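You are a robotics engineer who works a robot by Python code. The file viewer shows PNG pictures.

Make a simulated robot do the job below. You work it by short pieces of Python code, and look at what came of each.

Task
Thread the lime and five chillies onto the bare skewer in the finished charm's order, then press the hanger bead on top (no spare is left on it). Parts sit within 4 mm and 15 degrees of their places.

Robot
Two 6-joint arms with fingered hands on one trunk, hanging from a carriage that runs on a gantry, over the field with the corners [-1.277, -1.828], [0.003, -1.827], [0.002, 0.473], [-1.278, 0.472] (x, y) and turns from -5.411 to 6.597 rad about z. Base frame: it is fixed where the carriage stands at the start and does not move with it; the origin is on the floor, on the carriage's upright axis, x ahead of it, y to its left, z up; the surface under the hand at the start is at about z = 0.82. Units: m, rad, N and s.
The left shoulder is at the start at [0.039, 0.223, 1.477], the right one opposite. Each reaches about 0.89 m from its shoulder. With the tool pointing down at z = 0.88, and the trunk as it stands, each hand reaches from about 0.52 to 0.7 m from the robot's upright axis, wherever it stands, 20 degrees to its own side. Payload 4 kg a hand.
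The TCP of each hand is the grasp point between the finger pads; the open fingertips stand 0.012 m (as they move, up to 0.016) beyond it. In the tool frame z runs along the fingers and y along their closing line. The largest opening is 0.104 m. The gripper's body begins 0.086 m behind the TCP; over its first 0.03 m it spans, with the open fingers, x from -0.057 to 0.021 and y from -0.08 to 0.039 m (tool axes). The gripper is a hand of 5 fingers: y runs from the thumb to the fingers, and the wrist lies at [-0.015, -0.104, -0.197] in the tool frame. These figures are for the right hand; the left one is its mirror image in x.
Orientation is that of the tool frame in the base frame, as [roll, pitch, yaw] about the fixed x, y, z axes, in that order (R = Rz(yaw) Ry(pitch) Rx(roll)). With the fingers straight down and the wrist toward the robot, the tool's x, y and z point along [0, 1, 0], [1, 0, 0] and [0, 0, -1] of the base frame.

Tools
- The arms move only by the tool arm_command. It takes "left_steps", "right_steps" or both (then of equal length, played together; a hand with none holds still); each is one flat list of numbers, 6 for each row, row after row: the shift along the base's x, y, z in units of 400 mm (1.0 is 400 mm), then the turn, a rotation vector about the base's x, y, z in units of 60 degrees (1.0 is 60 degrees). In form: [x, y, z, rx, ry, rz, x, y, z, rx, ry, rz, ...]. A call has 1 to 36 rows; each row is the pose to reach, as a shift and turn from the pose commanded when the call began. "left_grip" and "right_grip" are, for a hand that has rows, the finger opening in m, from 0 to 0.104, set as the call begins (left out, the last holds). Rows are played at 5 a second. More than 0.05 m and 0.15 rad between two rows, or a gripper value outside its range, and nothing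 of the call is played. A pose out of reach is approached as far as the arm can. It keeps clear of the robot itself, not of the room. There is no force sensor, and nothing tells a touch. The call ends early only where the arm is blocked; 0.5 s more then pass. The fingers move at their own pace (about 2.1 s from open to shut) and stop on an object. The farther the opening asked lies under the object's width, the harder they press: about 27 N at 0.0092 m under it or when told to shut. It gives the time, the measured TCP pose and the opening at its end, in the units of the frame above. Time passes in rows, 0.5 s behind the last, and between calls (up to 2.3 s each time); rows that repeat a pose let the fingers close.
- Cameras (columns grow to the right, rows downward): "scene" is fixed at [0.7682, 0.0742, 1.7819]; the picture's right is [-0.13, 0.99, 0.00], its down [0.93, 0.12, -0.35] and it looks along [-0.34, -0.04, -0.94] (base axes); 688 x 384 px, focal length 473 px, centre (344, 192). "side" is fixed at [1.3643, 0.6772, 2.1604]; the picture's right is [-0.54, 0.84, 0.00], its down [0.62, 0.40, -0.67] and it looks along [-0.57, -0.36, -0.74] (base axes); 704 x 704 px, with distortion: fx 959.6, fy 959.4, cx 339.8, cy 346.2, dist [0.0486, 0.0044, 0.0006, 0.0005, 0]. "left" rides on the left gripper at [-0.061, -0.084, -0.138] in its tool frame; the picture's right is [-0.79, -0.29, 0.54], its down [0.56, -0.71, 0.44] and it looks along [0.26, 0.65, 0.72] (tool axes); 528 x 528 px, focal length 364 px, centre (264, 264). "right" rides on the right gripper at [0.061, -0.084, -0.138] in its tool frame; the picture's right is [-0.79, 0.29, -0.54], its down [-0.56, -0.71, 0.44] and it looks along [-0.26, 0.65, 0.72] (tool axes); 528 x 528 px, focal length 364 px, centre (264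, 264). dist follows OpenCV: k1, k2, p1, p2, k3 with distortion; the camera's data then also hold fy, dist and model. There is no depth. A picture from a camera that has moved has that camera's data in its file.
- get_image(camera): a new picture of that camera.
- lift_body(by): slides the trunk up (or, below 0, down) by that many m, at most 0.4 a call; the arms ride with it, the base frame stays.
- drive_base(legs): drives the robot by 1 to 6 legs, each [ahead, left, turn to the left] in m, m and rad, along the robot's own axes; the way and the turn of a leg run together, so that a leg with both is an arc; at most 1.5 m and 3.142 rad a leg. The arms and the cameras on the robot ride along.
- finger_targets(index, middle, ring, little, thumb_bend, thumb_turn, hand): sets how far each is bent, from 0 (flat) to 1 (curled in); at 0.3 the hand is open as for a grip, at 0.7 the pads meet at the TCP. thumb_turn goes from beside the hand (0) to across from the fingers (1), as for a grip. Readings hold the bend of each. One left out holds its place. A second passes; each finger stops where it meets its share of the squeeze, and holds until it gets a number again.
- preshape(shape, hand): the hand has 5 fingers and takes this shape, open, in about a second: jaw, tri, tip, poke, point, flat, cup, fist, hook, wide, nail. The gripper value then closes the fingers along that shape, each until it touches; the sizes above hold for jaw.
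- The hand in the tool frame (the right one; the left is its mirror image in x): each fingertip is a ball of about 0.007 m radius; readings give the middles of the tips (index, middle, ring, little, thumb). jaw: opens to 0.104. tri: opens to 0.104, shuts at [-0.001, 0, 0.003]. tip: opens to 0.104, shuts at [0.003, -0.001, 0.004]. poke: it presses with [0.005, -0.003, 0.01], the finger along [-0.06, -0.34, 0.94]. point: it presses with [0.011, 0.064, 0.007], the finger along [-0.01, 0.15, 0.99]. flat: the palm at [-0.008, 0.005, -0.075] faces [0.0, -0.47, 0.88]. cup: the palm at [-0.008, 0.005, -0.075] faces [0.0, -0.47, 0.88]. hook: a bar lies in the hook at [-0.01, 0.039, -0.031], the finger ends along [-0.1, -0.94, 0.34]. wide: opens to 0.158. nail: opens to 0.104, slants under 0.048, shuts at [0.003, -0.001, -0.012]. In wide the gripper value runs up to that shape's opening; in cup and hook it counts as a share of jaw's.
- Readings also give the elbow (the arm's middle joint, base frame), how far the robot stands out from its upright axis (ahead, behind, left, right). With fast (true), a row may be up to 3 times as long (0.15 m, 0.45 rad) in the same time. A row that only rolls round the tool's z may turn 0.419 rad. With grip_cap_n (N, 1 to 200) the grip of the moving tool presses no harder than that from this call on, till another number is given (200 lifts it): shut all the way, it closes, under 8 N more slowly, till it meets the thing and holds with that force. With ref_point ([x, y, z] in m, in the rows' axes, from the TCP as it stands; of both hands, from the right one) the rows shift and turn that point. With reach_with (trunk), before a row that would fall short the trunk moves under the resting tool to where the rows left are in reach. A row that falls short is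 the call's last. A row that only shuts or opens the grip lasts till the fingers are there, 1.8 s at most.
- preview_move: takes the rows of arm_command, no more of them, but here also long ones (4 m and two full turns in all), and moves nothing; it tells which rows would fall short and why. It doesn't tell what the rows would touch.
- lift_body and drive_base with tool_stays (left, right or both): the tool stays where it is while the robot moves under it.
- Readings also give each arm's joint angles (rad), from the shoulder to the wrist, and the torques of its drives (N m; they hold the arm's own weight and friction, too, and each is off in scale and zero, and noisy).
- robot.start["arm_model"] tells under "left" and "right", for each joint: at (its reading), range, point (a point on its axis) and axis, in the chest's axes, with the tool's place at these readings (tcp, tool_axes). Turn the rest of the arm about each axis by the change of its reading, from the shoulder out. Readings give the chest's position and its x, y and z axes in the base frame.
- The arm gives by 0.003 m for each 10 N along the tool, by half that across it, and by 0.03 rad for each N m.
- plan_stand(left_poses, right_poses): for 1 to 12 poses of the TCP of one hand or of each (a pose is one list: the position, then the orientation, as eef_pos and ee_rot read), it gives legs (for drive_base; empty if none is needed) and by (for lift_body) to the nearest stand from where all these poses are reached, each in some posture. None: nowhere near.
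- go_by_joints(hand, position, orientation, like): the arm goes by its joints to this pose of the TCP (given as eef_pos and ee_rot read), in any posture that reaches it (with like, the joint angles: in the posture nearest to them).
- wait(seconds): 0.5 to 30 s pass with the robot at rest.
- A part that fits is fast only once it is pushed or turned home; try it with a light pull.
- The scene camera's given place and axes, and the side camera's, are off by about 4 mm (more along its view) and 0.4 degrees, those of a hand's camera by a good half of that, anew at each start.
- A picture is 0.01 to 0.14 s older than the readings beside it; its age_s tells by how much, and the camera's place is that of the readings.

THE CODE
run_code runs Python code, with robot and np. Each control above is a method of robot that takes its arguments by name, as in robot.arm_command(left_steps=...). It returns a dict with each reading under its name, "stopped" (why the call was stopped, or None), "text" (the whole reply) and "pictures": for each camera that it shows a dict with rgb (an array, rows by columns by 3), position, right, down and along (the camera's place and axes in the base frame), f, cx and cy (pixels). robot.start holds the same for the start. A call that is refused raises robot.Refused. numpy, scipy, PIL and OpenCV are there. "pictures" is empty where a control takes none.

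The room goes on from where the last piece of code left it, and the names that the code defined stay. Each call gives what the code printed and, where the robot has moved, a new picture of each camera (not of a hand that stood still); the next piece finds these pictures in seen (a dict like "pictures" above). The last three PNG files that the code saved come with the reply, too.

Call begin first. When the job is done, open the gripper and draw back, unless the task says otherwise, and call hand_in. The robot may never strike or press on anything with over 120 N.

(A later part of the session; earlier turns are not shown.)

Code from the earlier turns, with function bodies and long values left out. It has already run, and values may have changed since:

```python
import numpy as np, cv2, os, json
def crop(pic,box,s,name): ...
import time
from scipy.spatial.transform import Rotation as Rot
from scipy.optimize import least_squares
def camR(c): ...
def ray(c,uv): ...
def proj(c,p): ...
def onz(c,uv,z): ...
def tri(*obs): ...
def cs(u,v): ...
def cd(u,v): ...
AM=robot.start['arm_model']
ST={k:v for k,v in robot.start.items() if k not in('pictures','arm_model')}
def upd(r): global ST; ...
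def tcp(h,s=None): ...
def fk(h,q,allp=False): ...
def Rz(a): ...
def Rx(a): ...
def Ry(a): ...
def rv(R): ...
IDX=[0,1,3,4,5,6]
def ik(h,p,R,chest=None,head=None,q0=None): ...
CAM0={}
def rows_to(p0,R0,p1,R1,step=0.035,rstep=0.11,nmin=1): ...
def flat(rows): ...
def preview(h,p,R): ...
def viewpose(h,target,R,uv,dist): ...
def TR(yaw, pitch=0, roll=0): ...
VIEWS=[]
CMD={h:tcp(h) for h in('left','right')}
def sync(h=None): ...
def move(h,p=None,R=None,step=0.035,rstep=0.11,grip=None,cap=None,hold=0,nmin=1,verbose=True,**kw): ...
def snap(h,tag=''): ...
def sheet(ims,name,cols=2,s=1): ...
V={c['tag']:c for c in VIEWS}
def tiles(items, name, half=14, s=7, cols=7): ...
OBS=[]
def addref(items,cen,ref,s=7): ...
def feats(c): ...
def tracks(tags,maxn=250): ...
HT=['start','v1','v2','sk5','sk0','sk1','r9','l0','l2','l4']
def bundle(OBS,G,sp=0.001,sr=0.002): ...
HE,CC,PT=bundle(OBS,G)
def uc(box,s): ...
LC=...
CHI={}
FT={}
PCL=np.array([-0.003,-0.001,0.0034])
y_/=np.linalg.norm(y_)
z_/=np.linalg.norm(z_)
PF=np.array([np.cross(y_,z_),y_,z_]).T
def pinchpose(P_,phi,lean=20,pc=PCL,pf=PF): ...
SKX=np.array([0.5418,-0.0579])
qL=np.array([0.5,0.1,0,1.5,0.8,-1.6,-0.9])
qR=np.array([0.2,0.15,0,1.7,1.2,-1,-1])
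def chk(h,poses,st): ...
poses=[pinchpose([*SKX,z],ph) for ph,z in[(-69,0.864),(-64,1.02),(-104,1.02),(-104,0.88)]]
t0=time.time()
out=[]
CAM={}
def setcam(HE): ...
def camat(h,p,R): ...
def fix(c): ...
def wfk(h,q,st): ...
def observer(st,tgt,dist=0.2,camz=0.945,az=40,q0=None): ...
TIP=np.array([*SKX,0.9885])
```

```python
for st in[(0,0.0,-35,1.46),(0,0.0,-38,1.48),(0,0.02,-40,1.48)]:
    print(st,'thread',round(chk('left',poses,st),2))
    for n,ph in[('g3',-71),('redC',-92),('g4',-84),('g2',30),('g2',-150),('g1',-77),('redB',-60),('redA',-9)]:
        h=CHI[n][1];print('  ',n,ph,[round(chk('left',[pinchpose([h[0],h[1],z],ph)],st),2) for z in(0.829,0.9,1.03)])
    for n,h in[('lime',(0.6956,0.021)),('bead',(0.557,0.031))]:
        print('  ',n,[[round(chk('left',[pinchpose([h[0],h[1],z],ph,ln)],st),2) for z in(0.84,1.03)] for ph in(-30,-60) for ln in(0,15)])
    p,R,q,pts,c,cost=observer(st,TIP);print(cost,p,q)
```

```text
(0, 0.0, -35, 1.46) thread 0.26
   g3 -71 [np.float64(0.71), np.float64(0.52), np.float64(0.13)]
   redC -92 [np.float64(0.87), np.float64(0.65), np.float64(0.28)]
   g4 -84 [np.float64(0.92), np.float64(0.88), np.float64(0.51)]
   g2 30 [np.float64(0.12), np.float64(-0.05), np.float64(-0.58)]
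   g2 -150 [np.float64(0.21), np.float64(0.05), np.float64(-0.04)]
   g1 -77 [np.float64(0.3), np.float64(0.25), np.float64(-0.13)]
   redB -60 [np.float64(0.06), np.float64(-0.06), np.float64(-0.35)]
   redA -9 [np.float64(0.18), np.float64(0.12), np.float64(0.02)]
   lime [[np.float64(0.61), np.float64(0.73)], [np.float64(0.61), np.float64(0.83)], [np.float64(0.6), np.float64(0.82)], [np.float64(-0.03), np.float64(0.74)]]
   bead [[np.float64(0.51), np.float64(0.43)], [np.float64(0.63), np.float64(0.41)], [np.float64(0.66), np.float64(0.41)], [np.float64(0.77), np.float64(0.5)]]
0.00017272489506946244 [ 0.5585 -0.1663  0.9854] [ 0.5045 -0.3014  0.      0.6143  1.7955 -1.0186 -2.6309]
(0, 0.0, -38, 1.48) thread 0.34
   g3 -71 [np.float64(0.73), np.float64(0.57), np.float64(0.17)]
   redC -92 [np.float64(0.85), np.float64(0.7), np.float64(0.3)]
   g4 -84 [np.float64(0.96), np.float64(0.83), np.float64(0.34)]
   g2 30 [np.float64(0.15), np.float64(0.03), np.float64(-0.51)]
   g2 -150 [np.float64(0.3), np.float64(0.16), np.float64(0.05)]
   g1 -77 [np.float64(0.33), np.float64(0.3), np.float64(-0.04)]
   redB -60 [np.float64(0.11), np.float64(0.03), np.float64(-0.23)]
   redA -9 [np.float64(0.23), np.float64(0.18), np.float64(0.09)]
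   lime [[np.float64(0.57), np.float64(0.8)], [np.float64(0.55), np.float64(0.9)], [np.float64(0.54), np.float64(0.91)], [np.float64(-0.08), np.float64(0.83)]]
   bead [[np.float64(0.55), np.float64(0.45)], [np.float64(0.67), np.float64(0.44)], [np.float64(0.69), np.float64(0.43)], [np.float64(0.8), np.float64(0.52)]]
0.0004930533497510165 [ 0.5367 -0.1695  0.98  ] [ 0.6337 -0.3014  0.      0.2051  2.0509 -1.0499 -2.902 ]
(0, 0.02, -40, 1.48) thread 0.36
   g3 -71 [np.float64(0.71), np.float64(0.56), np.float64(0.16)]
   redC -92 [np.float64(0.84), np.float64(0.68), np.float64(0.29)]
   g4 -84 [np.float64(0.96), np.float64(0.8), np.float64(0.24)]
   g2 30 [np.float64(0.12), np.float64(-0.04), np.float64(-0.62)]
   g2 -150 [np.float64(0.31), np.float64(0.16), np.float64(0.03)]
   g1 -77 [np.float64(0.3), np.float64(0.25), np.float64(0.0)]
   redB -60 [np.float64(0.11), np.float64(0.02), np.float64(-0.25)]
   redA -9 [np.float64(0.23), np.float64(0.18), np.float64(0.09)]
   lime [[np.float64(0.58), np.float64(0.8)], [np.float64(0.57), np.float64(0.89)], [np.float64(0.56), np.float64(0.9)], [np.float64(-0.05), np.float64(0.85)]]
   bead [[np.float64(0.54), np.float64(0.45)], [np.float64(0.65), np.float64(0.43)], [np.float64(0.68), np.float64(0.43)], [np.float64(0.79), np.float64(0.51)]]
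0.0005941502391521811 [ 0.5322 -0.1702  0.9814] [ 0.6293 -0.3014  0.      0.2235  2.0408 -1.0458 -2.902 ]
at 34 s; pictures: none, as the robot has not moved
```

```python
for z in(0.9,0.95,1.0,1.05): print(z,onz(CC['D0'],(72,163),z),onz(CC['S0'],(25,110),z))
r=upd(robot.lift_body(by=0.085));print(ST['chest position'],tcp('right')[0],tcp('left')[0])
r=upd(robot.drive_base(legs=[[0,0,float(np.radians(-35))]]));print(r['text']);sync()
```

```text
0.9 [ 0.2673 -0.7008  0.9   ] [ 0.3357 -0.67    0.9   ]
0.95 [ 0.3108 -0.6461  0.95  ] [ 0.36  -0.628  0.95 ]
1.0 [ 0.3543 -0.5914  1.    ] [ 0.3844 -0.586   1.    ]
1.05 [ 0.3977 -0.5367  1.05  ] [ 0.4087 -0.5439  1.05  ]
[-0.0021, 0.0007, 1.4606] [ 0.5752 -0.1494  1.1421] [0.5486 0.0994 1.1332]
t: 37.8
left_eef_pos: [0.5096, -0.2273, 1.1338]
left_ee_rot: [2.968, 0.004, 0.014]
left_width: 0.011
left_shape: tip
left_bend: [0.67, 0.93, 0.95, 0.96, 0.66, 1.0]
left_fingertips: [[-0.0067, 0.0118, 0.0048], [0.0104, -0.0028, -0.0471], [0.0259, -0.0076, -0.0552], [0.0416, -0.0102, -0.062], [-0.0004, -0.0131, 0.0027]]
left_joint angles: [0.424, -0.183, 0.0, 1.85, 0.466, -1.721, -0.719]
left_joint torques: [13.65, -1.91, -0.37, 6.88, 0.11, 0.49, 0.15]
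left_elbow: [0.2625, 0.0129, 1.1668]
right_eef_pos: [0.3899, -0.4481, 1.1415]
right_ee_rot: [3.053, 0.004, 2.283]
right_width: 0.0113
right_shape: tip
right_bend: [0.66, 0.93, 0.95, 0.96, 0.65, 1.0]
right_fingertips: [[0.0068, 0.0118, 0.0039], [-0.0097, -0.0039, -0.0464], [-0.0264, -0.0075, -0.0556], [-0.0423, -0.0092, -0.0617], [0.0004, -0.0145, 0.0027]]
right_joint angles: [0.63, 0.005, 0.0, 1.587, 0.752, -1.881, -0.951]
right_joint torques: [16.89, -0.66, 0.43, 6.28, 0.32, 0.32, 0.02]
right_elbow: [0.0941, -0.3342, 1.2014]
trunk travel left (down, up): [-0.634, 0.166]
robot x, y, heading: [-0.0013, 0.0006, -0.596]
stands out: [0.639, 0.094, 0.287, 0.326]
chest position: [-0.0022, 0.0004, 1.4606]
chest axes: [[0.8263, -0.5632, 0.0], [0.5632, 0.8263, -0.0004], [0.0002, 0.0003, 1.0]]
at 38 s; pictures: scene, right, left, side
```

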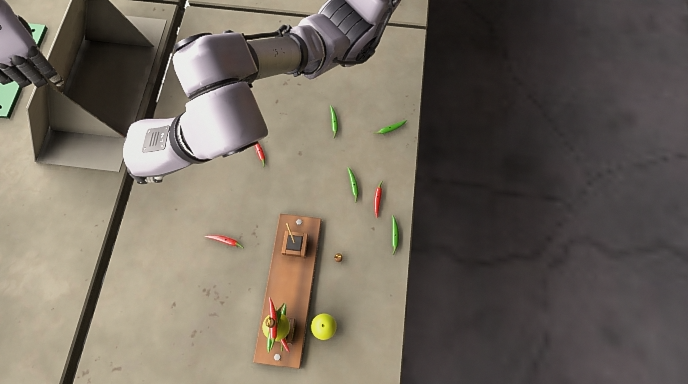

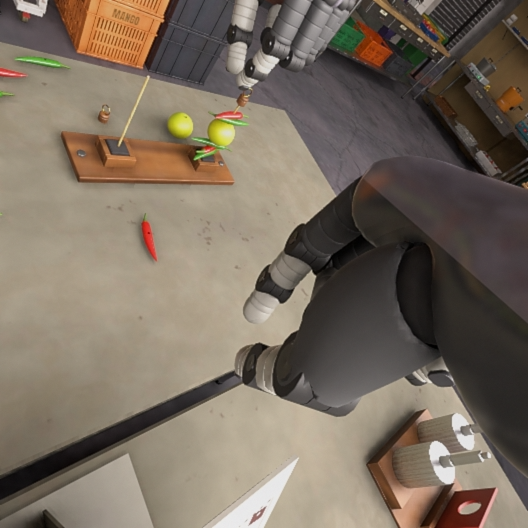

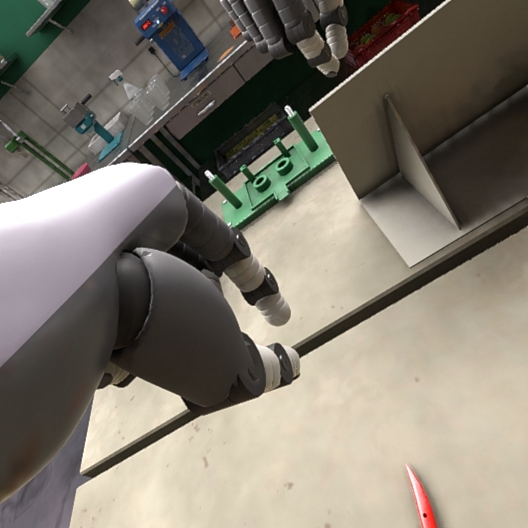

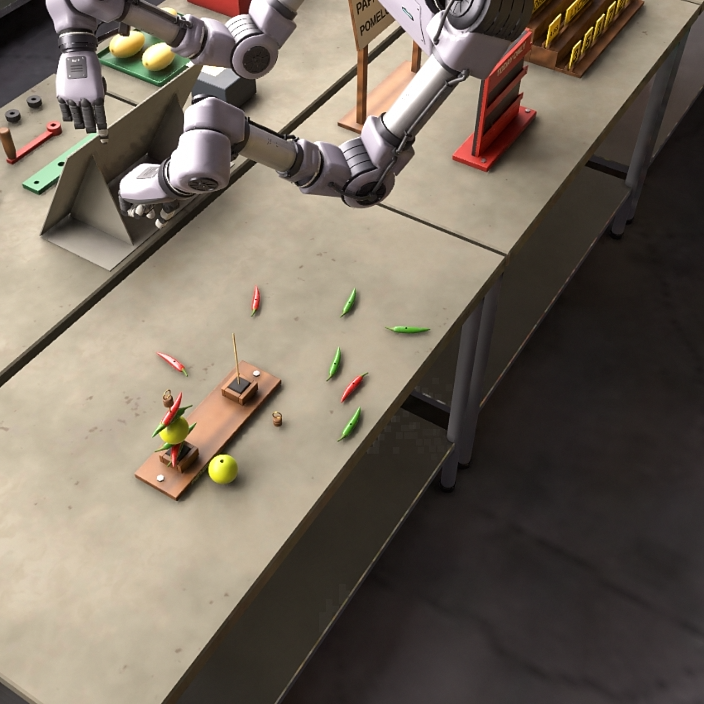

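```python
def stand(): return (ST['chest position'][0],ST['chest position'][1],np.degrees(np.arctan2(ST['chest axes'][1][0],ST['chest axes'][0][0])),ST['chest position'][2])
print(stand(),ST['robot x, y, heading'])
def stand(): return (ST['chest position'][0],ST['chest position'][1],np.degrees(ST['robot x, y, heading'][2]),ST['chest position'][2])
def pathchk(h,way,show=True):
    p0,R0=CMD[h];q=np.array(ST[h+'_joint angles']);st=stand();ok=True
    for p1,R1 in way:
        p1=np.array(p1);w=rv(R1@R0.T);n=max(2,int(np.linalg.norm(p1-p0)/0.04),int(np.linalg.norm(w)/0.15));mm=9;me=0;mq=0;zl=9
        for i in range(1,n+1):
            q2,e,m=ik(h,p0+(p1-p0)*i/n,Rot.from_rotvec(w*i/n).as_matrix()@R0,q0=q);mq=max(mq,abs(q2-q).max());q=q2;mm=min(mm,m);me=max(me,e)
            pts=wfk(h,q,st)[2];zl=min(zl,pts[3][2],pts[5][2])
        if show: print(h,'margin',round(mm,2),'err',round(me,4),'maxdq',round(mq,2),'q',q.round(2),'wrist',pts[5].round(3),'elbow',pts[3].round(3))
        ok&=me<1e-3;p0,R0=p1,R1
    return ok
h3=CHI['g3'][1]
wl=[pinchpose([0.50,0.0,1.06],-71,10),pinchpose([h3[0],h3[1],0.94],-71)]
pathchk('left',wl)
OBSP=observer(stand(),TIP,dist=0.21);print(OBSP[0],OBSP[2],OBSP[4]['position'],proj(OBSP[4],TIP))
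wr=[(OBSP[0]+[-0.05,-0.06,0.06],OBSP[1]),(OBSP[0],OBSP[1])]
pathchk('right',wr)
```

```text
(-0.0022, 0.0004, np.float64(34.27805449539954), 1.4606) [-0.0013, 0.0006, -0.596]
left margin 0.29 err 0.0 maxdq 0.18 q [-0.11  0.5   0.    2.2   0.74 -1.39  0.01] wrist [0.488 0.113 1.256] elbow [0.247 0.299 1.156]
left margin 0.31 err 0.0 maxdq 0.11 q [-0.46  0.46  0.    2.11  0.83 -1.07 -0.14] wrist [0.412 0.169 1.128] elbow [0.151 0.35  1.171]
[ 0.5486 -0.1675  0.9884] [ 0.4064 -0.3014  0.      0.8037  1.7138 -1.0101 -2.5769] [ 0.3827 -0.1914  0.945 ] [147.8311 162.7522]
right margin 0.16 err 0.0 maxdq 0.31 q [ 0.19 -0.25  0.    1.38  1.52 -1.07 -2.14] wrist [ 0.302 -0.335  1.05 ] elbow [ 0.029 -0.189  1.138]
right margin 0.1 err 0.0 maxdq 0.35 q [ 0.41 -0.3   0.    0.8   1.71 -1.01 -2.58] wrist [ 0.352 -0.275  0.99 ] elbow [ 0.094 -0.211  1.171]
at 38 s; pictures: none, as the robot has not moved
```

```python
move('left',*wl[0],grip=0.03);V['a0']=snap('left','a0')
move('left',*wl[1]);V['a1']=snap('left','a1')
move('right',*wr[0]);V['o0']=snap('right','o0')
move('right',*wr[1]);V['o1']=snap('right','o1')
sheet([V['a0'],V['o0']],'a.png')
```

```text
left at [0.5053 0.0019 1.0634] err mm [1.8 0.8 0.6] rot err [-0.12  0.29  0.1 ] w 0.026
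left at [0.3982 0.0489 0.9426] err mm [1.8 3.1 0.5] rot err [-0.1   0.06  0.12] w 0.026
right at [ 0.46   -0.3043  1.0823] err mm [-38.6 -76.8  33.9] rot err [-3.6  22.05  0.2 ] w 0.0114
t: 42.7
left_eef_pos: [0.3979, 0.0467, 0.943]
left_ee_rot: [-3.081, 0.347, 0.604]
left_width: 0.026
left_shape: tip
left_bend: [0.59, 0.93, 0.95, 0.96, 0.59, 1.0]
left_fingertips: [[-0.0066, 0.0214, 0.0049], [0.0104, -0.0028, -0.0471], [0.0259, -0.0076, -0.0552], [0.0416, -0.0102, -0.062], [0.0002, -0.0228, 0.0027]]
left_joint angles: [-0.468, 0.478, 0.0, 2.114, 0.84, -1.054, -0.131]
left_joint to
Traceback (most recent call last):
  File "code21", line 4, in <module>
    move('right',*wr[0]);V['o0']=snap('right','o0')
    ~~~~^^^^^^^^^^^^^^^^
  File "code8", line 17, in move
    print(r['text'][:400]);sync(h);raise RuntimeError('move fell short')
                                   ^^^^^^^^^^^^^^^^^^^^^^^^^^^^^^^^^^^^^
RuntimeError: move fell short
at 43 s; pictures: scene, right, left, side
```

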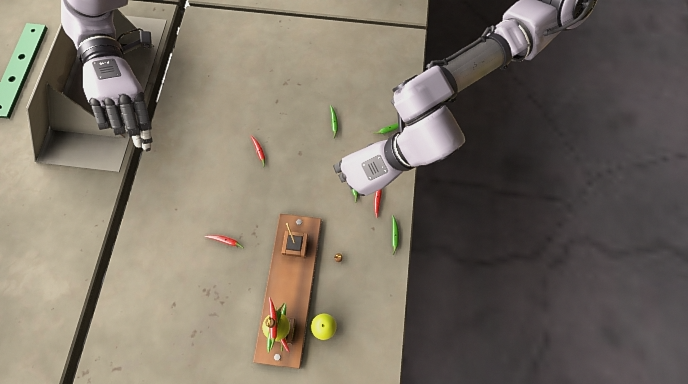

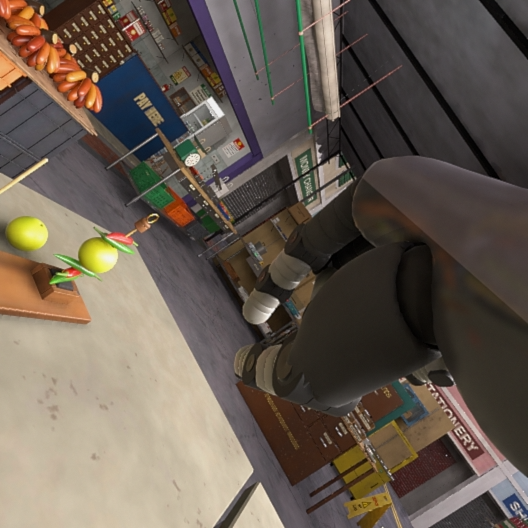

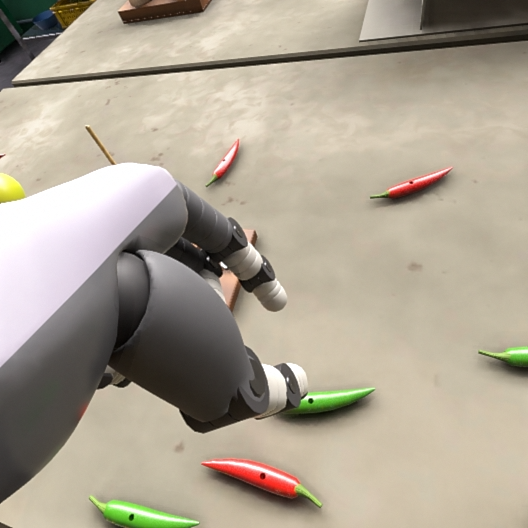

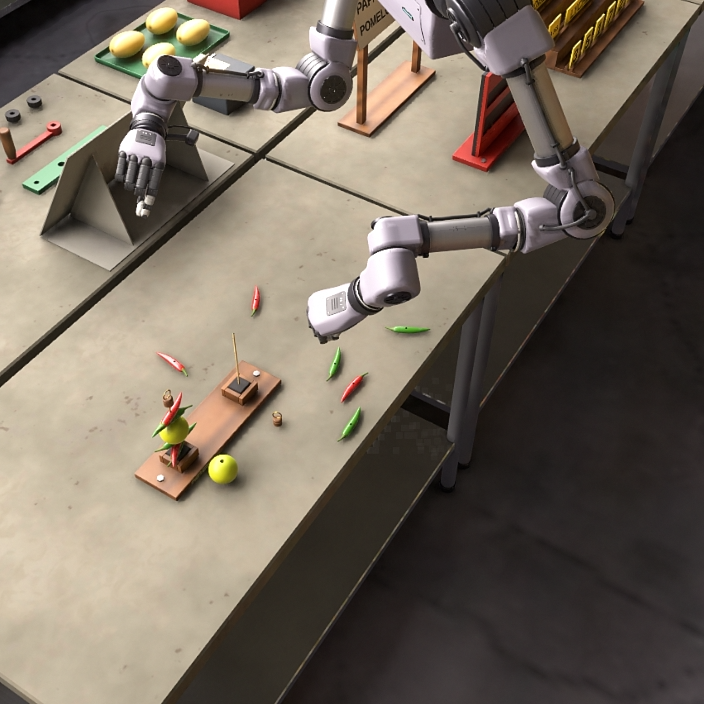

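```python
print(ST['text'][-1500:])
print(preview('right',*wr[0]))
```

```text
t: 42.7
left_eef_pos: [0.3979, 0.0467, 0.943]
left_ee_rot: [-3.081, 0.347, 0.604]
left_width: 0.026
left_shape: tip
left_bend: [0.59, 0.93, 0.95, 0.96, 0.59, 1.0]
left_fingertips: [[-0.0066, 0.0214, 0.0049], [0.0104, -0.0028, -0.0471], [0.0259, -0.0076, -0.0552], [0.0416, -0.0102, -0.062], [0.0002, -0.0228, 0.0027]]
left_joint angles: [-0.468, 0.478, 0.0, 2.114, 0.84, -1.054, -0.131]
left_joint torques: [0.52, 7.27, -0.39, 6.89, -0.35, 0.31, 0.12]
left_elbow: [0.1561, 0.3527, 1.1776]
right_eef_pos: [0.46, -0.3043, 1.0823]
right_ee_rot: [2.429, 0.347, 2.166]
right_width: 0.0114
right_shape: tip
right_bend: [0.66, 0.93, 0.95, 0.96, 0.65, 1.0]
right_fingertips: [[0.0068, 0.0118, 0.0039], [-0.0097, -0.0039, -0.0464], [-0.0264, -0.0075, -0.0556], [-0.0423, -0.0092, -0.0617], [0.0004, -0.0145, 0.0027]]
right_joint angles: [0.227, -0.195, 0.0, 1.703, 1.016, -1.258, -1.468]
right_joint torques: [11.73, -3.57, 1.07, 7.74, 1.05, 0.5, -0.04]
right_elbow: [0.031, -0.2102, 1.1371]
right hand out of reach, approached as far as the arm can: row 7 (row 7: the arm would meet the robot's body; short by 0.016 m and 0.07 rad)
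right joints allow a turn about the tool's z of: [0.0, -1.047]
trunk travel left (down, up): [-0.634, 0.166]
robot x, y, heading: [-0.0013, 0.0006, -0.594]
stands out: [0.587, 0.136, 0.452, 0.288]
chest position: [-0.002, 0.0006, 1.4607]
chest axes: [[0.8266, -0.5627, 0.0001], [0.5627, 0.8266, 0.0], [-0.0001, 0.0001, 1.0]]
right hand would fall short: row 1, 2, 3 (row 1: the arm would meet the robot's body; short by 0.03 m and 0.122 rad; the last pose is in reach with the trunk moved by 0.1 m; with reach_with the robot looks for a place from which the rows are in reach)
right fingertips at the last pose, as now bent (base frame): [[0.502, -0.217, 1.053], [0.458, -0.249, 1.068], [0.456, -0.265, 1.076], [0.455, -0.281, 1.084], [0.497, -0.238, 1.036]]
at 43 s; pictures: scene, side
```

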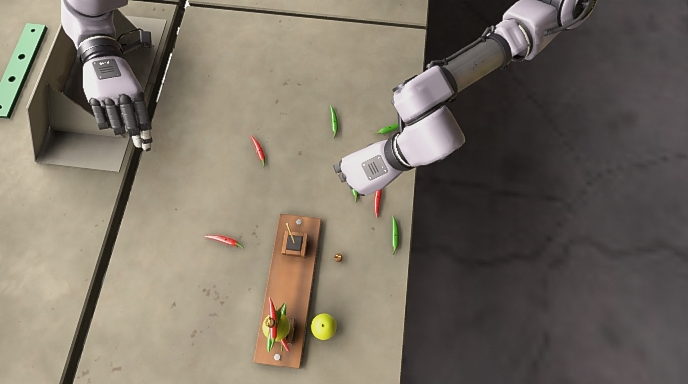

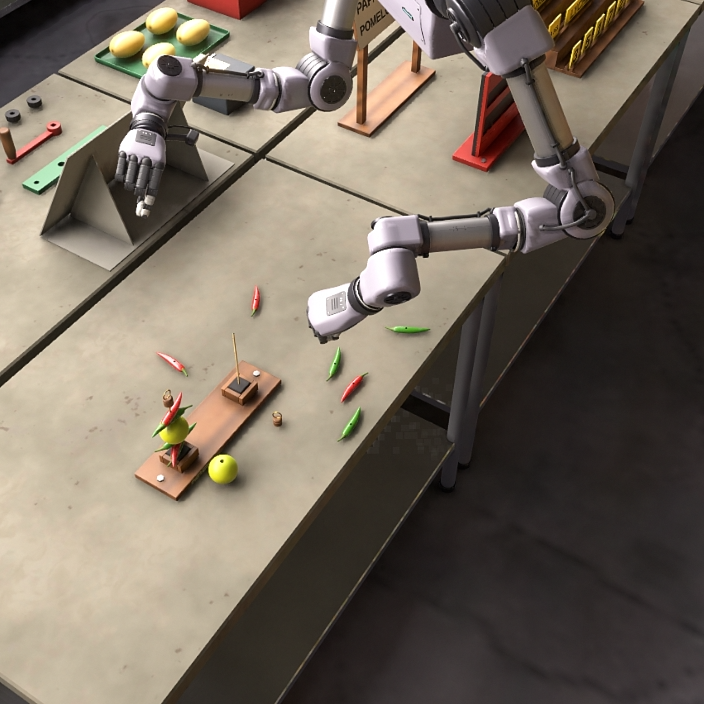

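```python
def observer(st,tgt,dist=0.2,camz=0.945,az=40,q0=None,add=-0.15,want=(-0.3,-0.25,1)):
    rg=np.array(AM['right']['range'])[IDX].copy();rg[1,0]=add-.1;rg[2,0]=0.35
    want=np.array(want)/np.linalg.norm(want)
    def f(x):
        q=np.zeros(7);q[IDX]=x;p,R,pts=wfk('right',q,st);c=camat('right',p,R)
        d=tgt-c['position'];dc=camR(c)@d;dc/=np.linalg.norm(dc)
        return np.r_[(dc-want)*0.3,(np.linalg.norm(d)-dist)*2,(c['position'][2]-camz)*3,(np.arctan2(d[1],d[0])-np.radians(az))*0.1,
          10*max(0,0.90-p[2]),10*max(0,0.96-pts[5][2]),10*max(0,1.0-pts[3][2]),10*max(0,0.11-np.linalg.norm((p-tgt)[:2]))]
    s=least_squares(f,np.clip((qR if q0 is None else q0)[IDX],rg[:,0]+.11,rg[:,1]-.11),bounds=(rg[:,0]+.1,rg[:,1]-.1))
    q=np.zeros(7);q[IDX]=s.x;p,R,pts=wfk('right',q,st);c=camat('right',p,R)
    return p,R,q,pts,c,s.cost
for st in[stand(),(0,0.06,-34,1.46),(0,0.1,-34,1.45),(0,0.08,-36,1.46)]:
    p,R,q,pts,c,cost=observer(st,TIP,dist=0.21)
    print(np.round(st,2),round(chk('left',poses,st),2),'cost',round(cost,4),'tcp',p,'cam',c['position'],proj(c,TIP),'\n   q',q,'wrist',pts[5],'elb',pts[3])
```

```text
[ -0.     0.   -34.03   1.46] 0.24 cost 0.0094 tcp [ 0.5242 -0.2315  1.0081] cam [ 0.3667 -0.2513  0.9389] [ 37.1405 149.491 ] 
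   q [ 0.5807 -0.15    0.      0.45    2.063  -1.28   -2.7538] wrist [ 0.3331 -0.3404  0.9675] elb [ 0.1108 -0.2826  1.1929]
[  0.     0.06 -34.     1.46] 0.24 cost 0.0011 tcp [ 0.5396 -0.184   0.992 ] cam [ 0.3753 -0.207   0.9425] [113.6983 166.626 ] 
   q [ 0.6159 -0.15    0.      0.45    1.9596 -1.1793 -2.6725] wrist [ 0.3456 -0.2946  0.979 ] elb [ 0.1207 -0.2283  1.1998]
[  0.     0.1  -34.     1.45] 0.25 cost 0.0 tcp [ 0.5485 -0.1675  0.9885] cam [ 0.3827 -0.1914  0.945 ] [147.8404 162.7462] 
   q [ 0.5628 -0.1445  0.      0.6497  1.8351 -1.0998 -2.5581] wrist [ 0.3523 -0.2749  0.9896] elb [ 0.1081 -0.182   1.1782]
[  0.     0.08 -36.     1.46] 0.27 cost 0.0012 tcp [ 0.5339 -0.1852  1.0001] cam [ 0.3719 -0.2047  0.9425] [111.8168 164.2535] 
   q [ 0.6237 -0.15    0.      0.45    1.9651 -1.1975 -2.7522] wrist [ 0.3362 -0.2884  0.9827] elb [ 0.1122 -0.2135  1.2015]
at 43 s; pictures: none, as the robot has not moved
```

```python
def drive_to(x,y,hd=None,stay=None):
    bx,by,h0=ST['robot x, y, heading'];h1=h0 if hd is None else np.radians(hd);d=Rz(-h0)@[x-bx,y-by,0];legs=[]
    if np.linalg.norm(d)>0.003: legs.append([float(d[0]),float(d[1]),0.])
    if abs(h1-h0)>0.005: legs.append([0.,0.,float(h1-h0)])
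    kw={'tool_stays':stay} if stay else {}
    r=upd(robot.drive_base(legs=legs,**kw));sync();print('base',ST['robot x, y, heading'],ST['chest position'],tcp('left')[0],tcp('right')[0])
    ex=[l for l in r['text'].split('\n') if l.split(':')[0] not in ST and l.split(':')[0]!='t']
    if ex: print(ex)
def lift(by,stay=None):
    kw={'tool_stays':stay} if stay else {}
    r=upd(robot.lift_body(by=float(by),**kw));sync();print('chest',ST['chest position'],tcp('left')[0],tcp('right')[0])
drive_to(-0.004,0.1,stay='left');lift(-0.01)
OBSP=observer(stand(),TIP,dist=0.21);print(OBSP[0],OBSP[2],OBSP[4]['position'],proj(OBSP[4],TIP))
pathchk('right',[OBSP[:2]]);t=preview('right',*OBSP[:2]);print(t)
if t.startswith('every'):
    V['o0']=snap('right','o0');move('right',*OBSP[:2]);V['o1']=snap('right','o1')
```

```text
base [-0.0065, 0.1005, -0.597] [-0.0026, 0.0996, 1.4616] [0.398  0.0468 0.9435] [ 0.458  -0.2073  1.0835]
chest [-0.0023, 0.0981, 1.4529] [0.3989 0.0471 0.9333] [ 0.4593 -0.2074  1.0722]
[ 0.5485 -0.1675  0.9885] [ 0.6098 -0.1468  0.      0.5479  1.8649 -1.1126 -2.6178] [ 0.3827 -0.1914  0.945 ] [147.8404 162.7462]
right margin 0.21 err 0.0 maxdq 0.66 q [ 0.61 -0.15  0.    0.55  1.86 -1.11 -2.62] wrist [ 0.352 -0.275  0.99 ] elbow [ 0.116 -0.191  1.191]
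every row is in reach
right fingertips at the last pose, as now bent (base frame): [[0.552, -0.154, 0.993], [0.508, -0.186, 1.008], [0.506, -0.202, 1.016], [0.505, -0.218, 1.024], [0.547, -0.174, 0.976]]
right at [ 0.5469 -0.1664  0.989 ] err mm [-1.6  1.1  0.5] rot err [-0.06  0.    0.13] w 0.0114
at 48 s; pictures: scene, right, left, side
```

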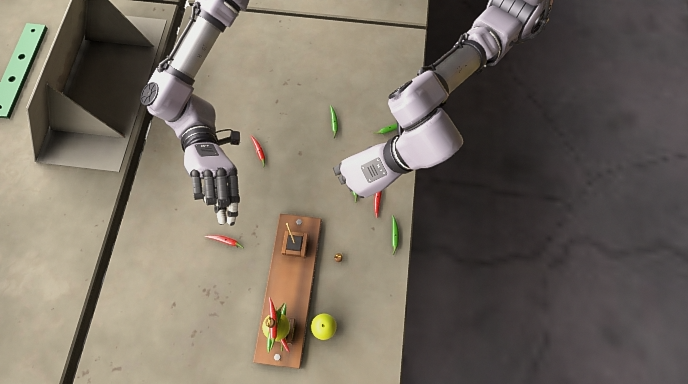

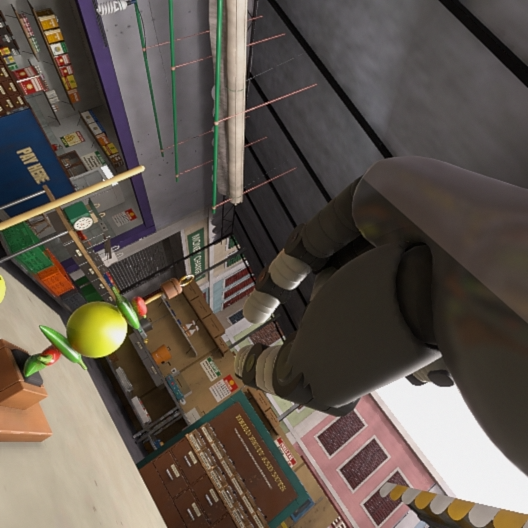

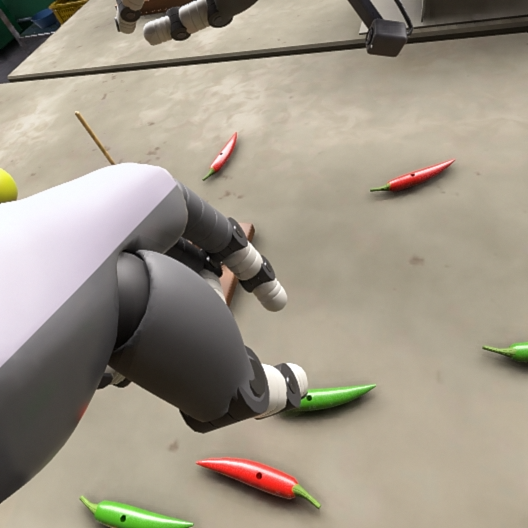

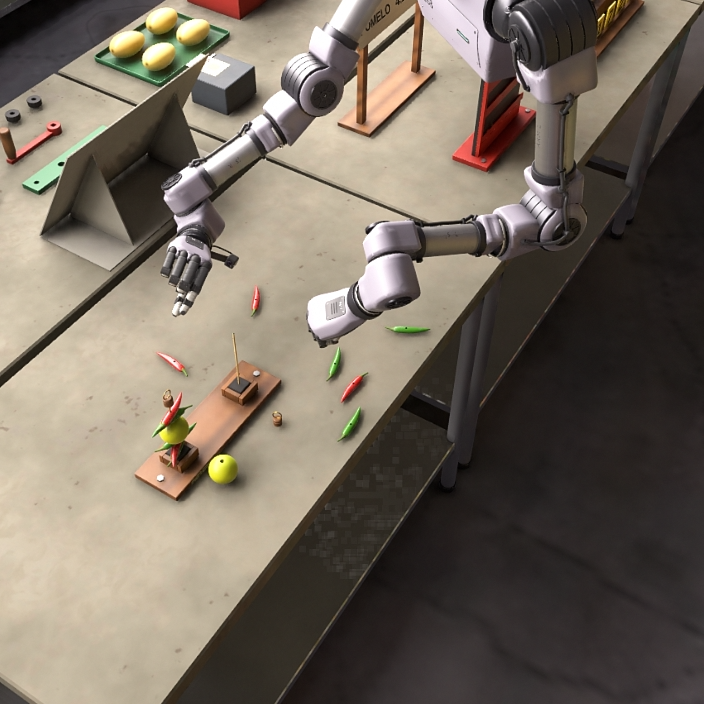

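```python
V['a2']=snap('left','a2')
for tag,P_,ph,ln in[('a3',(0.46,0.04,0.91),-71,20),('a4',(0.44,0.07,0.88),-71,10),('a5',(0.42,0.02,0.885),-50,15),('a6',(0.42,0.045,0.875),-71,20)]:
    w=pinchpose(P_,ph,ln);assert pathchk('left',[w],False);move('left',*w);V[tag]=snap('left',tag)
sheet([V[t] for t in('a0','a3','a4','a5','a6','a2')],'a.png',3)
```

```text
left at [0.4643 0.0407 0.9109] err mm [ 0.4 -0.5 -1.2] rot err [-0.    0.2  -0.05] w 0.026
left at [0.4431 0.0716 0.8818] err mm [-0.4  0.5 -1. ] rot err [-0.32  0.09 -0.02] w 0.026
left at [0.4214 0.0222 0.8873] err mm [-1.7 -0.2 -0.2] rot err [-0.09  0.27  0.04] w 0.026
left at [0.4236 0.0465 0.8759] err mm [-0.3  0.3 -1.2] rot err [0.14 0.09 0.28] w 0.026
at 52 s; pictures: scene, left, side, a.png
```

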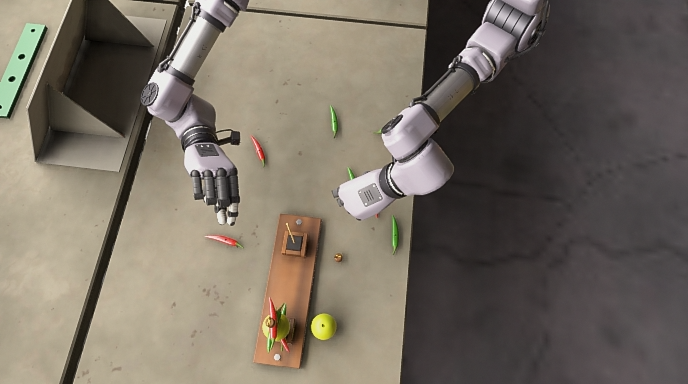

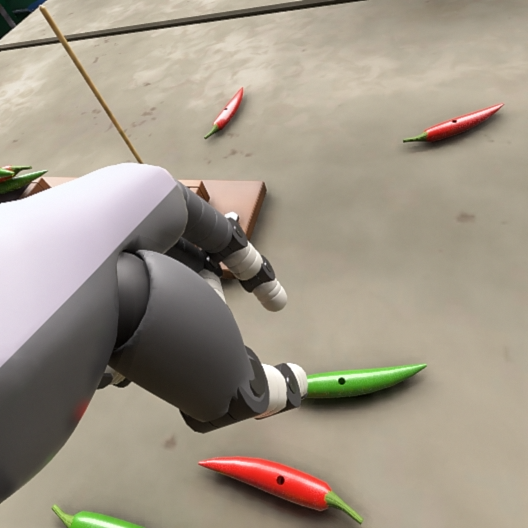

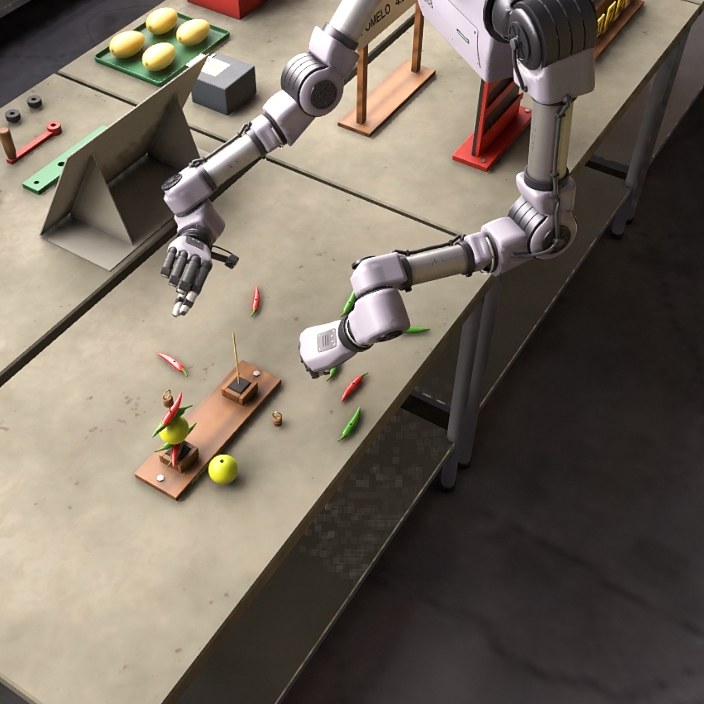

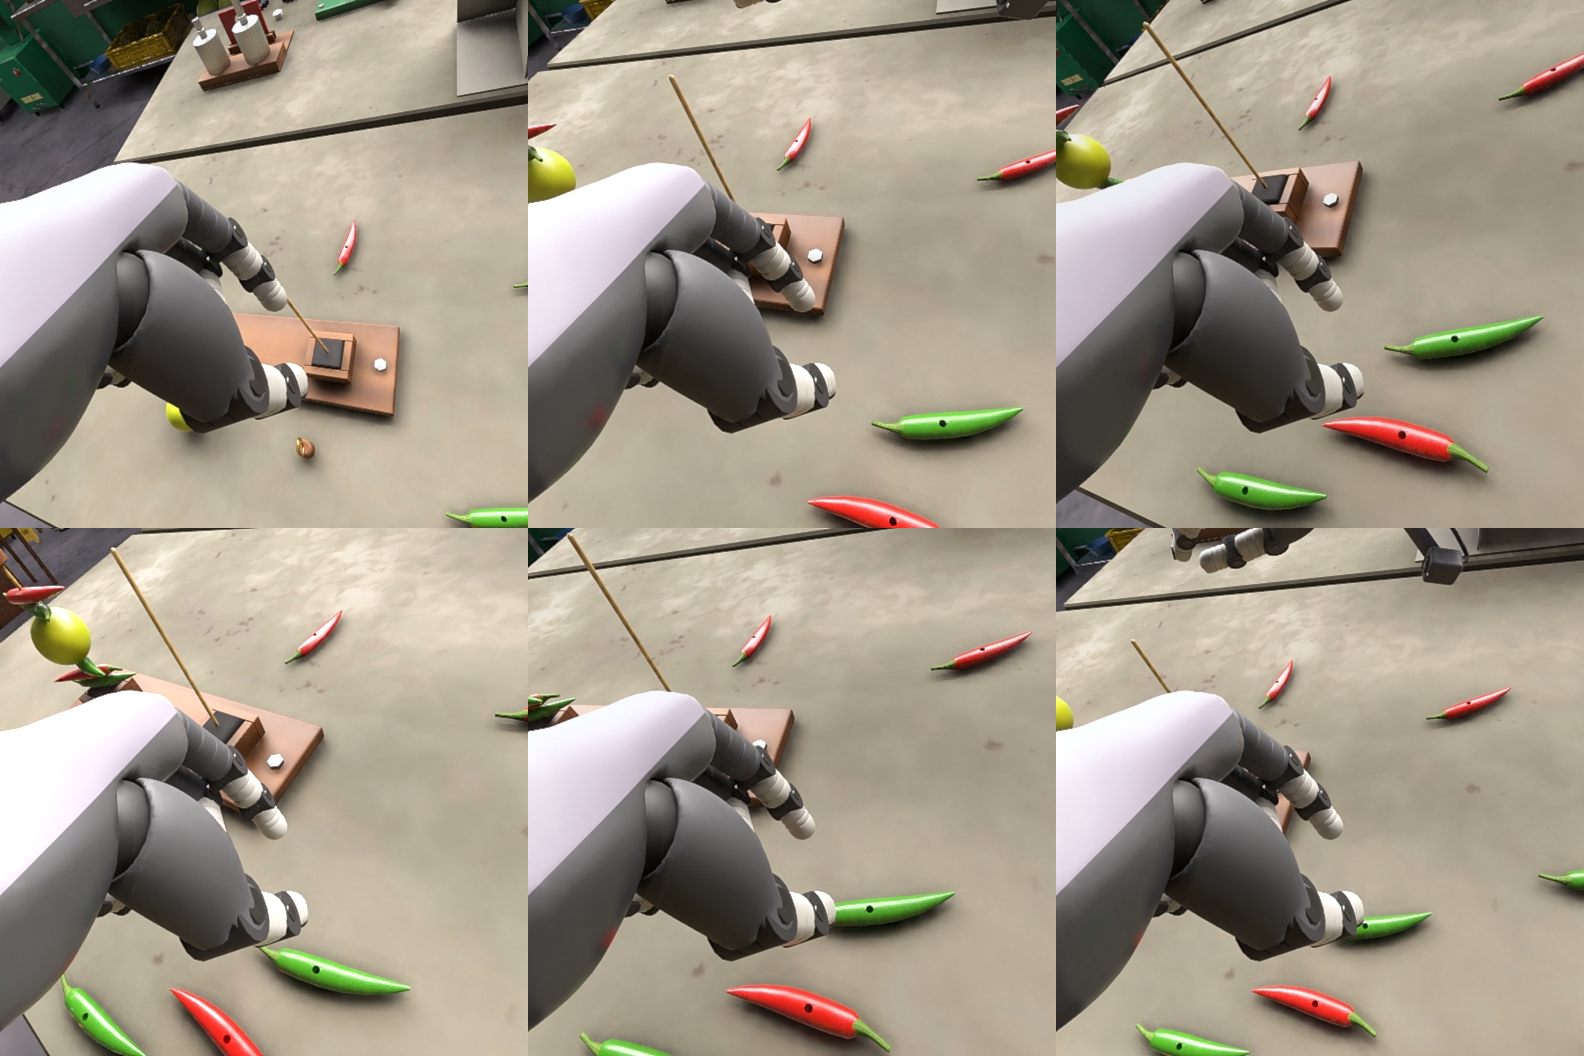

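```python
def blob(pic,uv,r=7):
    im=pic['rgb'].astype(float).max(2);u,v=int(round(uv[0])),int(round(uv[1]))
    if u-r-6<0 or v-r-3<0 or u+r+6>=im.shape[1] or v+r+1>=im.shape[0]: return None
    sub=cv2.GaussianBlur(im,(0,0),1.0)[v-r:v+r+1,u-r:u+r+1];j,i=np.unravel_index(sub.argmin(),sub.shape);u,v=u-r+i,v-r+j
    k=7;sub=im[max(v-k,0):v+k+1,u-k:u+k+1];lo=sub[min(k,v)-1:min(k,v)+2,k-1:k+2].min();hi=np.median(sub)
    if hi-lo<50: return None
    n,lab=cv2.connectedComponents((sub<(lo+hi)/2).astype(np.uint8),connectivity=4);m=lab==lab[min(k,v),k]
    if lab[min(k,v),k]==0 or m[0].any() or m[-1].any() or m[:,0].any() or m[:,-1].any(): return None
    m=cv2.dilate(m.astype(np.uint8),np.ones((3,3)))>0;w=np.clip((0.8*hi+0.2*lo-sub)/(0.6*(hi-lo)),0,1)*m;yy,xx=np.mgrid[:sub.shape[0],:sub.shape[1]]
    return np.array([u-k+(w*xx).sum()/w.sum(),max(v-k,0)+(w*yy).sum()/w.sum()]),2*np.sqrt(w.sum()/np.pi)
items=[];OB2=[]
for t in['a0','a1','a2','a3','a4','a5','a6','lt11','r9','sk1']:
    if t not in V: V[t]=[c for c in VIEWS if c['tag']==t][-1]
    c=fix(V[t])
    for n in['g3','redC','g4','redB','redA','g1']:
        uv=proj(c,CHI[n][1]);b=blob(c,uv)
        if b is not None and (CHI[n][1]-c['position'])@c['along']>0: items.append((n+'h '+t,c,b[0]));OB2.append((n+'h',t,b[0],0.3));print(n,t,(b[0]-uv).round(1),round(b[1],1))
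n0=len(items)
for t,uv in[('a1',(87,127)),('a2',(78,113)),('a3',(145,78)),('a4',(90,26)),('a5',(115,23)),('a6',(44,9)),('o1',(141,170)),('lt11',(384,186))]: items.append(('tip '+t,V[t],uv))
for t,uv in[('a0',(380,364)),('a3',(287,256)),('a4',(274,200)),('a5',(276,233)),('lt11',(497,284))]: items.append(('bolt1 '+t,V[t],uv))
for t,uv in[('a3',(494,409)),('a4',(487,318)),('a5',(409,461)),('a6',(426,365))]: items.append(('g3t '+t,V[t],uv))
for t,uv in[('a0',(447,515)),('a3',(345,423)),('a4',(330,348))]: items.append(('g3s '+t,V[t],uv))
cen=tiles(items,'a.png',half=12,s=7,cols=9);print([(l,x,y) for l,x,y in cen[n0:]])
```

```text
g3 a0 [0.2 0. ] 5.3
g3 a1 [0.8 3.7] 4.6
redC a1 [0.7 2.3] 5.6
g4 a1 [1.1 2.7] 5.6
g3 a2 [0.9 3.2] 4.8
redC a2 [0.9 1.8] 5.9
g4 a2 [1.3 2.1] 5.8
g3 a3 [-0.1  3.9] 6.2
redC a3 [-0.5  1.7] 7.7
redB a3 [0.  4.1] 3.0
g3 a4 [1.1 5.6] 6.4
redC a4 [1.3 3. ] 7.3
g4 a4 [3.4 2.1] 6.5
redB a4 [0.7 5.2] 3.1
g3 a5 [-0.8  1.8] 6.8
redC a5 [ 0.5 -1.3] 7.4
g4 a5 [ 2.3 -0.6] 5.8
redA a5 [-0.   2.8] 2.2
g3 a6 [1.3 4.6] 6.4
redC a6 [2.2 2.1] 7.7
redB a6 [-0.4  4.3] 2.7
g4 r9 [ 1.  -1.3] 2.8
redA r9 [-0.3 -0.9] 5.1
g4 sk1 [ 1.3 -0.3] 3.0
[('tip a1', 1161.0, 445.0), ('tip a2', 1340.0, 445.0), ('tip a3', 1519.0, 445.0), ('tip a4', 87.0, 624.0), ('tip a5', 266.0, 624.0), ('tip a6', 445.0, 624.0), ('tip o1', 624.0, 624.0), ('tip lt11', 803.0, 624.0), ('bolt1 a0', 982.0, 624.0), ('bolt1 a3', 1161.0, 624.0), ('bolt1 a4', 1340.0, 624.0), ('bolt1 a5', 1519.0, 624.0), ('bolt1 lt11', 87.0, 803.0), ('g3t a3', 266.0, 803.0), ('g3t a4', 445.0, 803.0), ('g3t a5', 624.0, 803.0), ('g3t a6', 803.0, 803.0), ('g3s a0', 982.0, 803.0), ('g3s a3', 1161.0, 803.0), ('g3s a4', 1340.0, 803.0)]
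at 52 s; pictures: a.png
```

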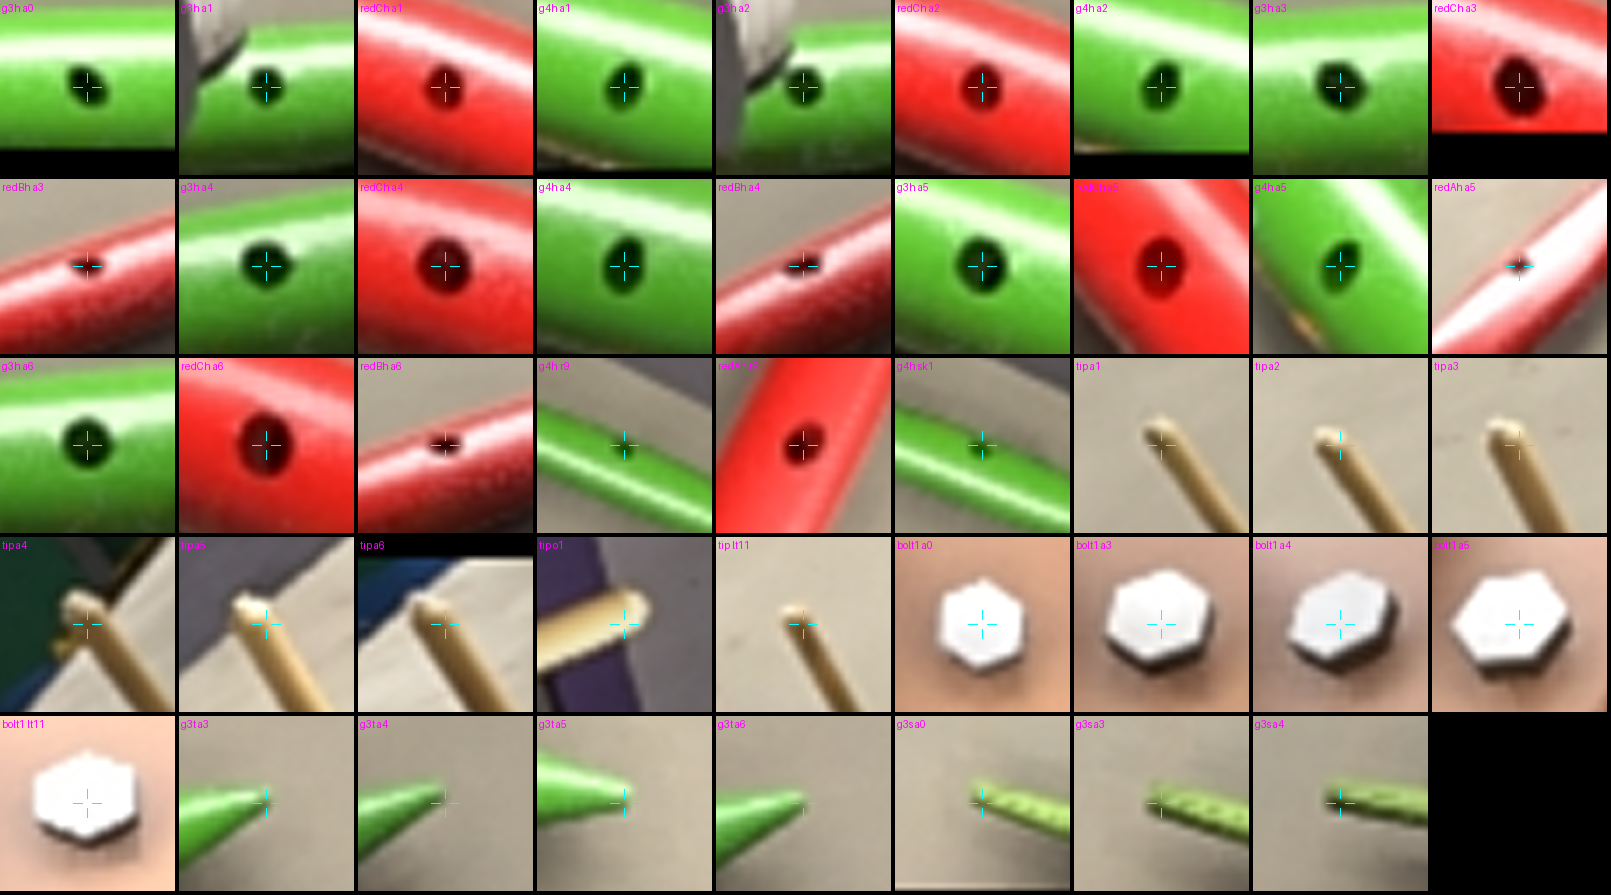

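```python
ref=[(1157,433),(1329,440),(1503,433),(80,607),(252,609),(427,609),(630,613),(794,616),(981,624),(1159,615),(1341,615),(1510,617),(86,795),(268,796),(443,792),(630,796),(804,800),(973,795),(1151,799),(1330,798)]
OBS+=OB2;addref(items[n0:],cen[n0:],ref)
for n in['g3','redC','g4','redB','redA']: OBS.append((n+'h','S0',np.array(cs(*LC[n][1])),0.4))
OBS.append(('redAh','D0',np.array(cd(271,207)),0.4))
HT2=HT+['a0','a1','a2','a3','a4','a5','a6','lt11','o0','o1']
G=tracks(HT2,450);print({t:sum(any(x[0]==t for x in g) for g in G) for t in HT2})
HE,CC,PT=bundle(OBS,G,sp=0.0008,sr=0.002);setcam(HE);print(CAM['left'][0],CAM['right'][0])
```

```text
{'start': 10, 'v1': 210, 'v2': 189, 'sk5': 155, 'sk0': 204, 'sk1': 128, 'r9': 144, 'l0': 59, 'l2': 36, 'l4': 16, 'a0': 27, 'a1': 44, 'a2': 46, 'a3': 64, 'a4': 50, 'a5': 44, 'a6': 59, 'lt11': 63, 'o0': 169, 'o1': 117}
median res 0.17980255881391377 he left [ 0.7093 -4.0397 -4.4824  3.2008 -2.2457 -0.4411] he right [-1.1352 -2.4549 -1.8259  1.5848 -0.6345  0.9929]
D0 [-0.3 -0.3  0.3  2.2 -2.2 -3.4] 
S0 [-0.5  0.2  5.5 -2.3  3.5 -5.9] 
a0 [ 0.7  0.8 -0.   0.1 -0.4  0.9] [-1.8 -0.8 -0.6]
a1 [-0.4 -0.5  0.1 -0.3 -1.3 -0.1] [-1.8 -3.1 -0.5]
a2 [-0.2  0.  -0.5 -1.6 -1.3  0.1] [ 0.2 -0.1  0.1]
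a3 [ 0.2 -0.   0.1 -1.5  0.9  0.9] [-0.4  0.5  1.2]
a4 [-0.   0.1  1.   2.   1.4  1.4] [ 0.4 -0.5  1. ]
a5 [-0.5  0.1 -0.   0.  -0.9  0.7] [1.7 0.2 0.2]
a6 [-0.   0.2  0.9  0.9 -1.2 -2.6] [ 0.3 -0.3  1.2]
l0 [ 0.1 -0.2 -0.3  1.2  0.3  0.5] [ 0.3 -0.1  1.3]
l2 [-0.3 -0.1  0.5 -1.2  0.4 -2. ] [-1.  -0.4  1.6]
l4 [ 0.7  0.7 -0.2  1.2  1.3 -0.1] [ 0.2  0.5 -0.7]
lt11 [ 0.1 -0.9 -1.1  0.2  0.6 -0.5] [ 1.1  0.2 -0.2]
o0 [-0.3  0.4  0.   2.  -0.4  2. ] [0. 0. 0.]
o1 [-0.6 -1.1  0.6  0.1  0.2  0.8] [ 1.6 -1.1 -0.5]
r9 [ 0.8 -0.2 -0.6 -1.8 -0.9 -0.1] [1.5 0.1 2.8]
sk0 [ 0.2 -0.4  0.8 -1.5 -1.1  0.5] [0.5 1.4 2.5]
sk1 [-0.3  0.1 -0.4  0.5 -1.3 -1.5] [0.2 0.8 2.1]
sk5 [-0.4  0.6 -0.3 -1.4  1.1 -0.1] [0.6 1.3 0.8]
start [ 0.6  0.5  0.   1.  -1.1 -0. ] 
v1 [ 0.1 -0.1 -0.5 -2.1  2.   0.4] 
v2 [-0.3 -0.  -0.1  2.1 -1.4 -0.1] 
base [ 0.5425 -0.057   0.8568] [0.1, 0.2, 0.3, 0.4, 0.2, 0.2, 0.3]
bolt1 [ 0.4924 -0.0571  0.8362] [0.2, 0.1, 0.2, 0.2, 0.1, 0.1, 0.2, 0.1, 0.3]
cA [ 0.4781 -0.0127  0.8318] [0.3, 0.2, 0.2, 0.3]
cB [ 0.478  -0.1004  0.8306] [0.1, 0.2, 0.3]
cC [ 0.7776 -0.1003  0.8314] [0.3, 0.1, 0.1, 0.0]
cD [ 0.7767 -0.0128  0.8316] [0.2, 0.3, 0.2]
g3h [0.3927 0.0482 0.831 ] [0.2, 0.0, 0.1, 0.1, 0.1, 0.3, 0.1, 0.1]
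g3s [0.4321 0.0556 0.8262] [0.1, 0.1, 0.1]
g3t [0.3502 0.0293 0.826 ] [0.2, 0.1, 0.2, 0.2]
g4h [0.4951 0.1467 0.8318] [0.2, 0.1, 0.2, 0.3, 0.5, 0.4, 0.2]
limehole [0.6979 0.0233 0.8658] [0.7, 0.5, 0.1, 0.2]
rAstem [ 0.5592 -0.165   0.8265] [0.3, 0.2, 0.1, 0.2, 0.1]
redAh [ 0.5478 -0.2036  0.8314] [0.3, 0.2, 0.4, 0.1]
redBh [ 0.3368 -0.1714  0.8321] [0.2, 0.1, 0.1, 0.1]
redCh [0.4144 0.1017 0.8314] [0.1, 0.1, 0.2, 0.1, 0.1, 0.1, 0.1]
tip [ 0.5425 -0.0567  0.9867] [0.4, 0.3, 0.3, 0.3, 0.3, 0.4, 0.4, 0.1, 0.1, 0.3, 0.3, 0.2, 0.1, 0.2]
[-0.0604 -0.0862 -0.1407] [ 0.0615 -0.0859 -0.1375]
at 52 s; pictures: none, as the robot has not moved
```

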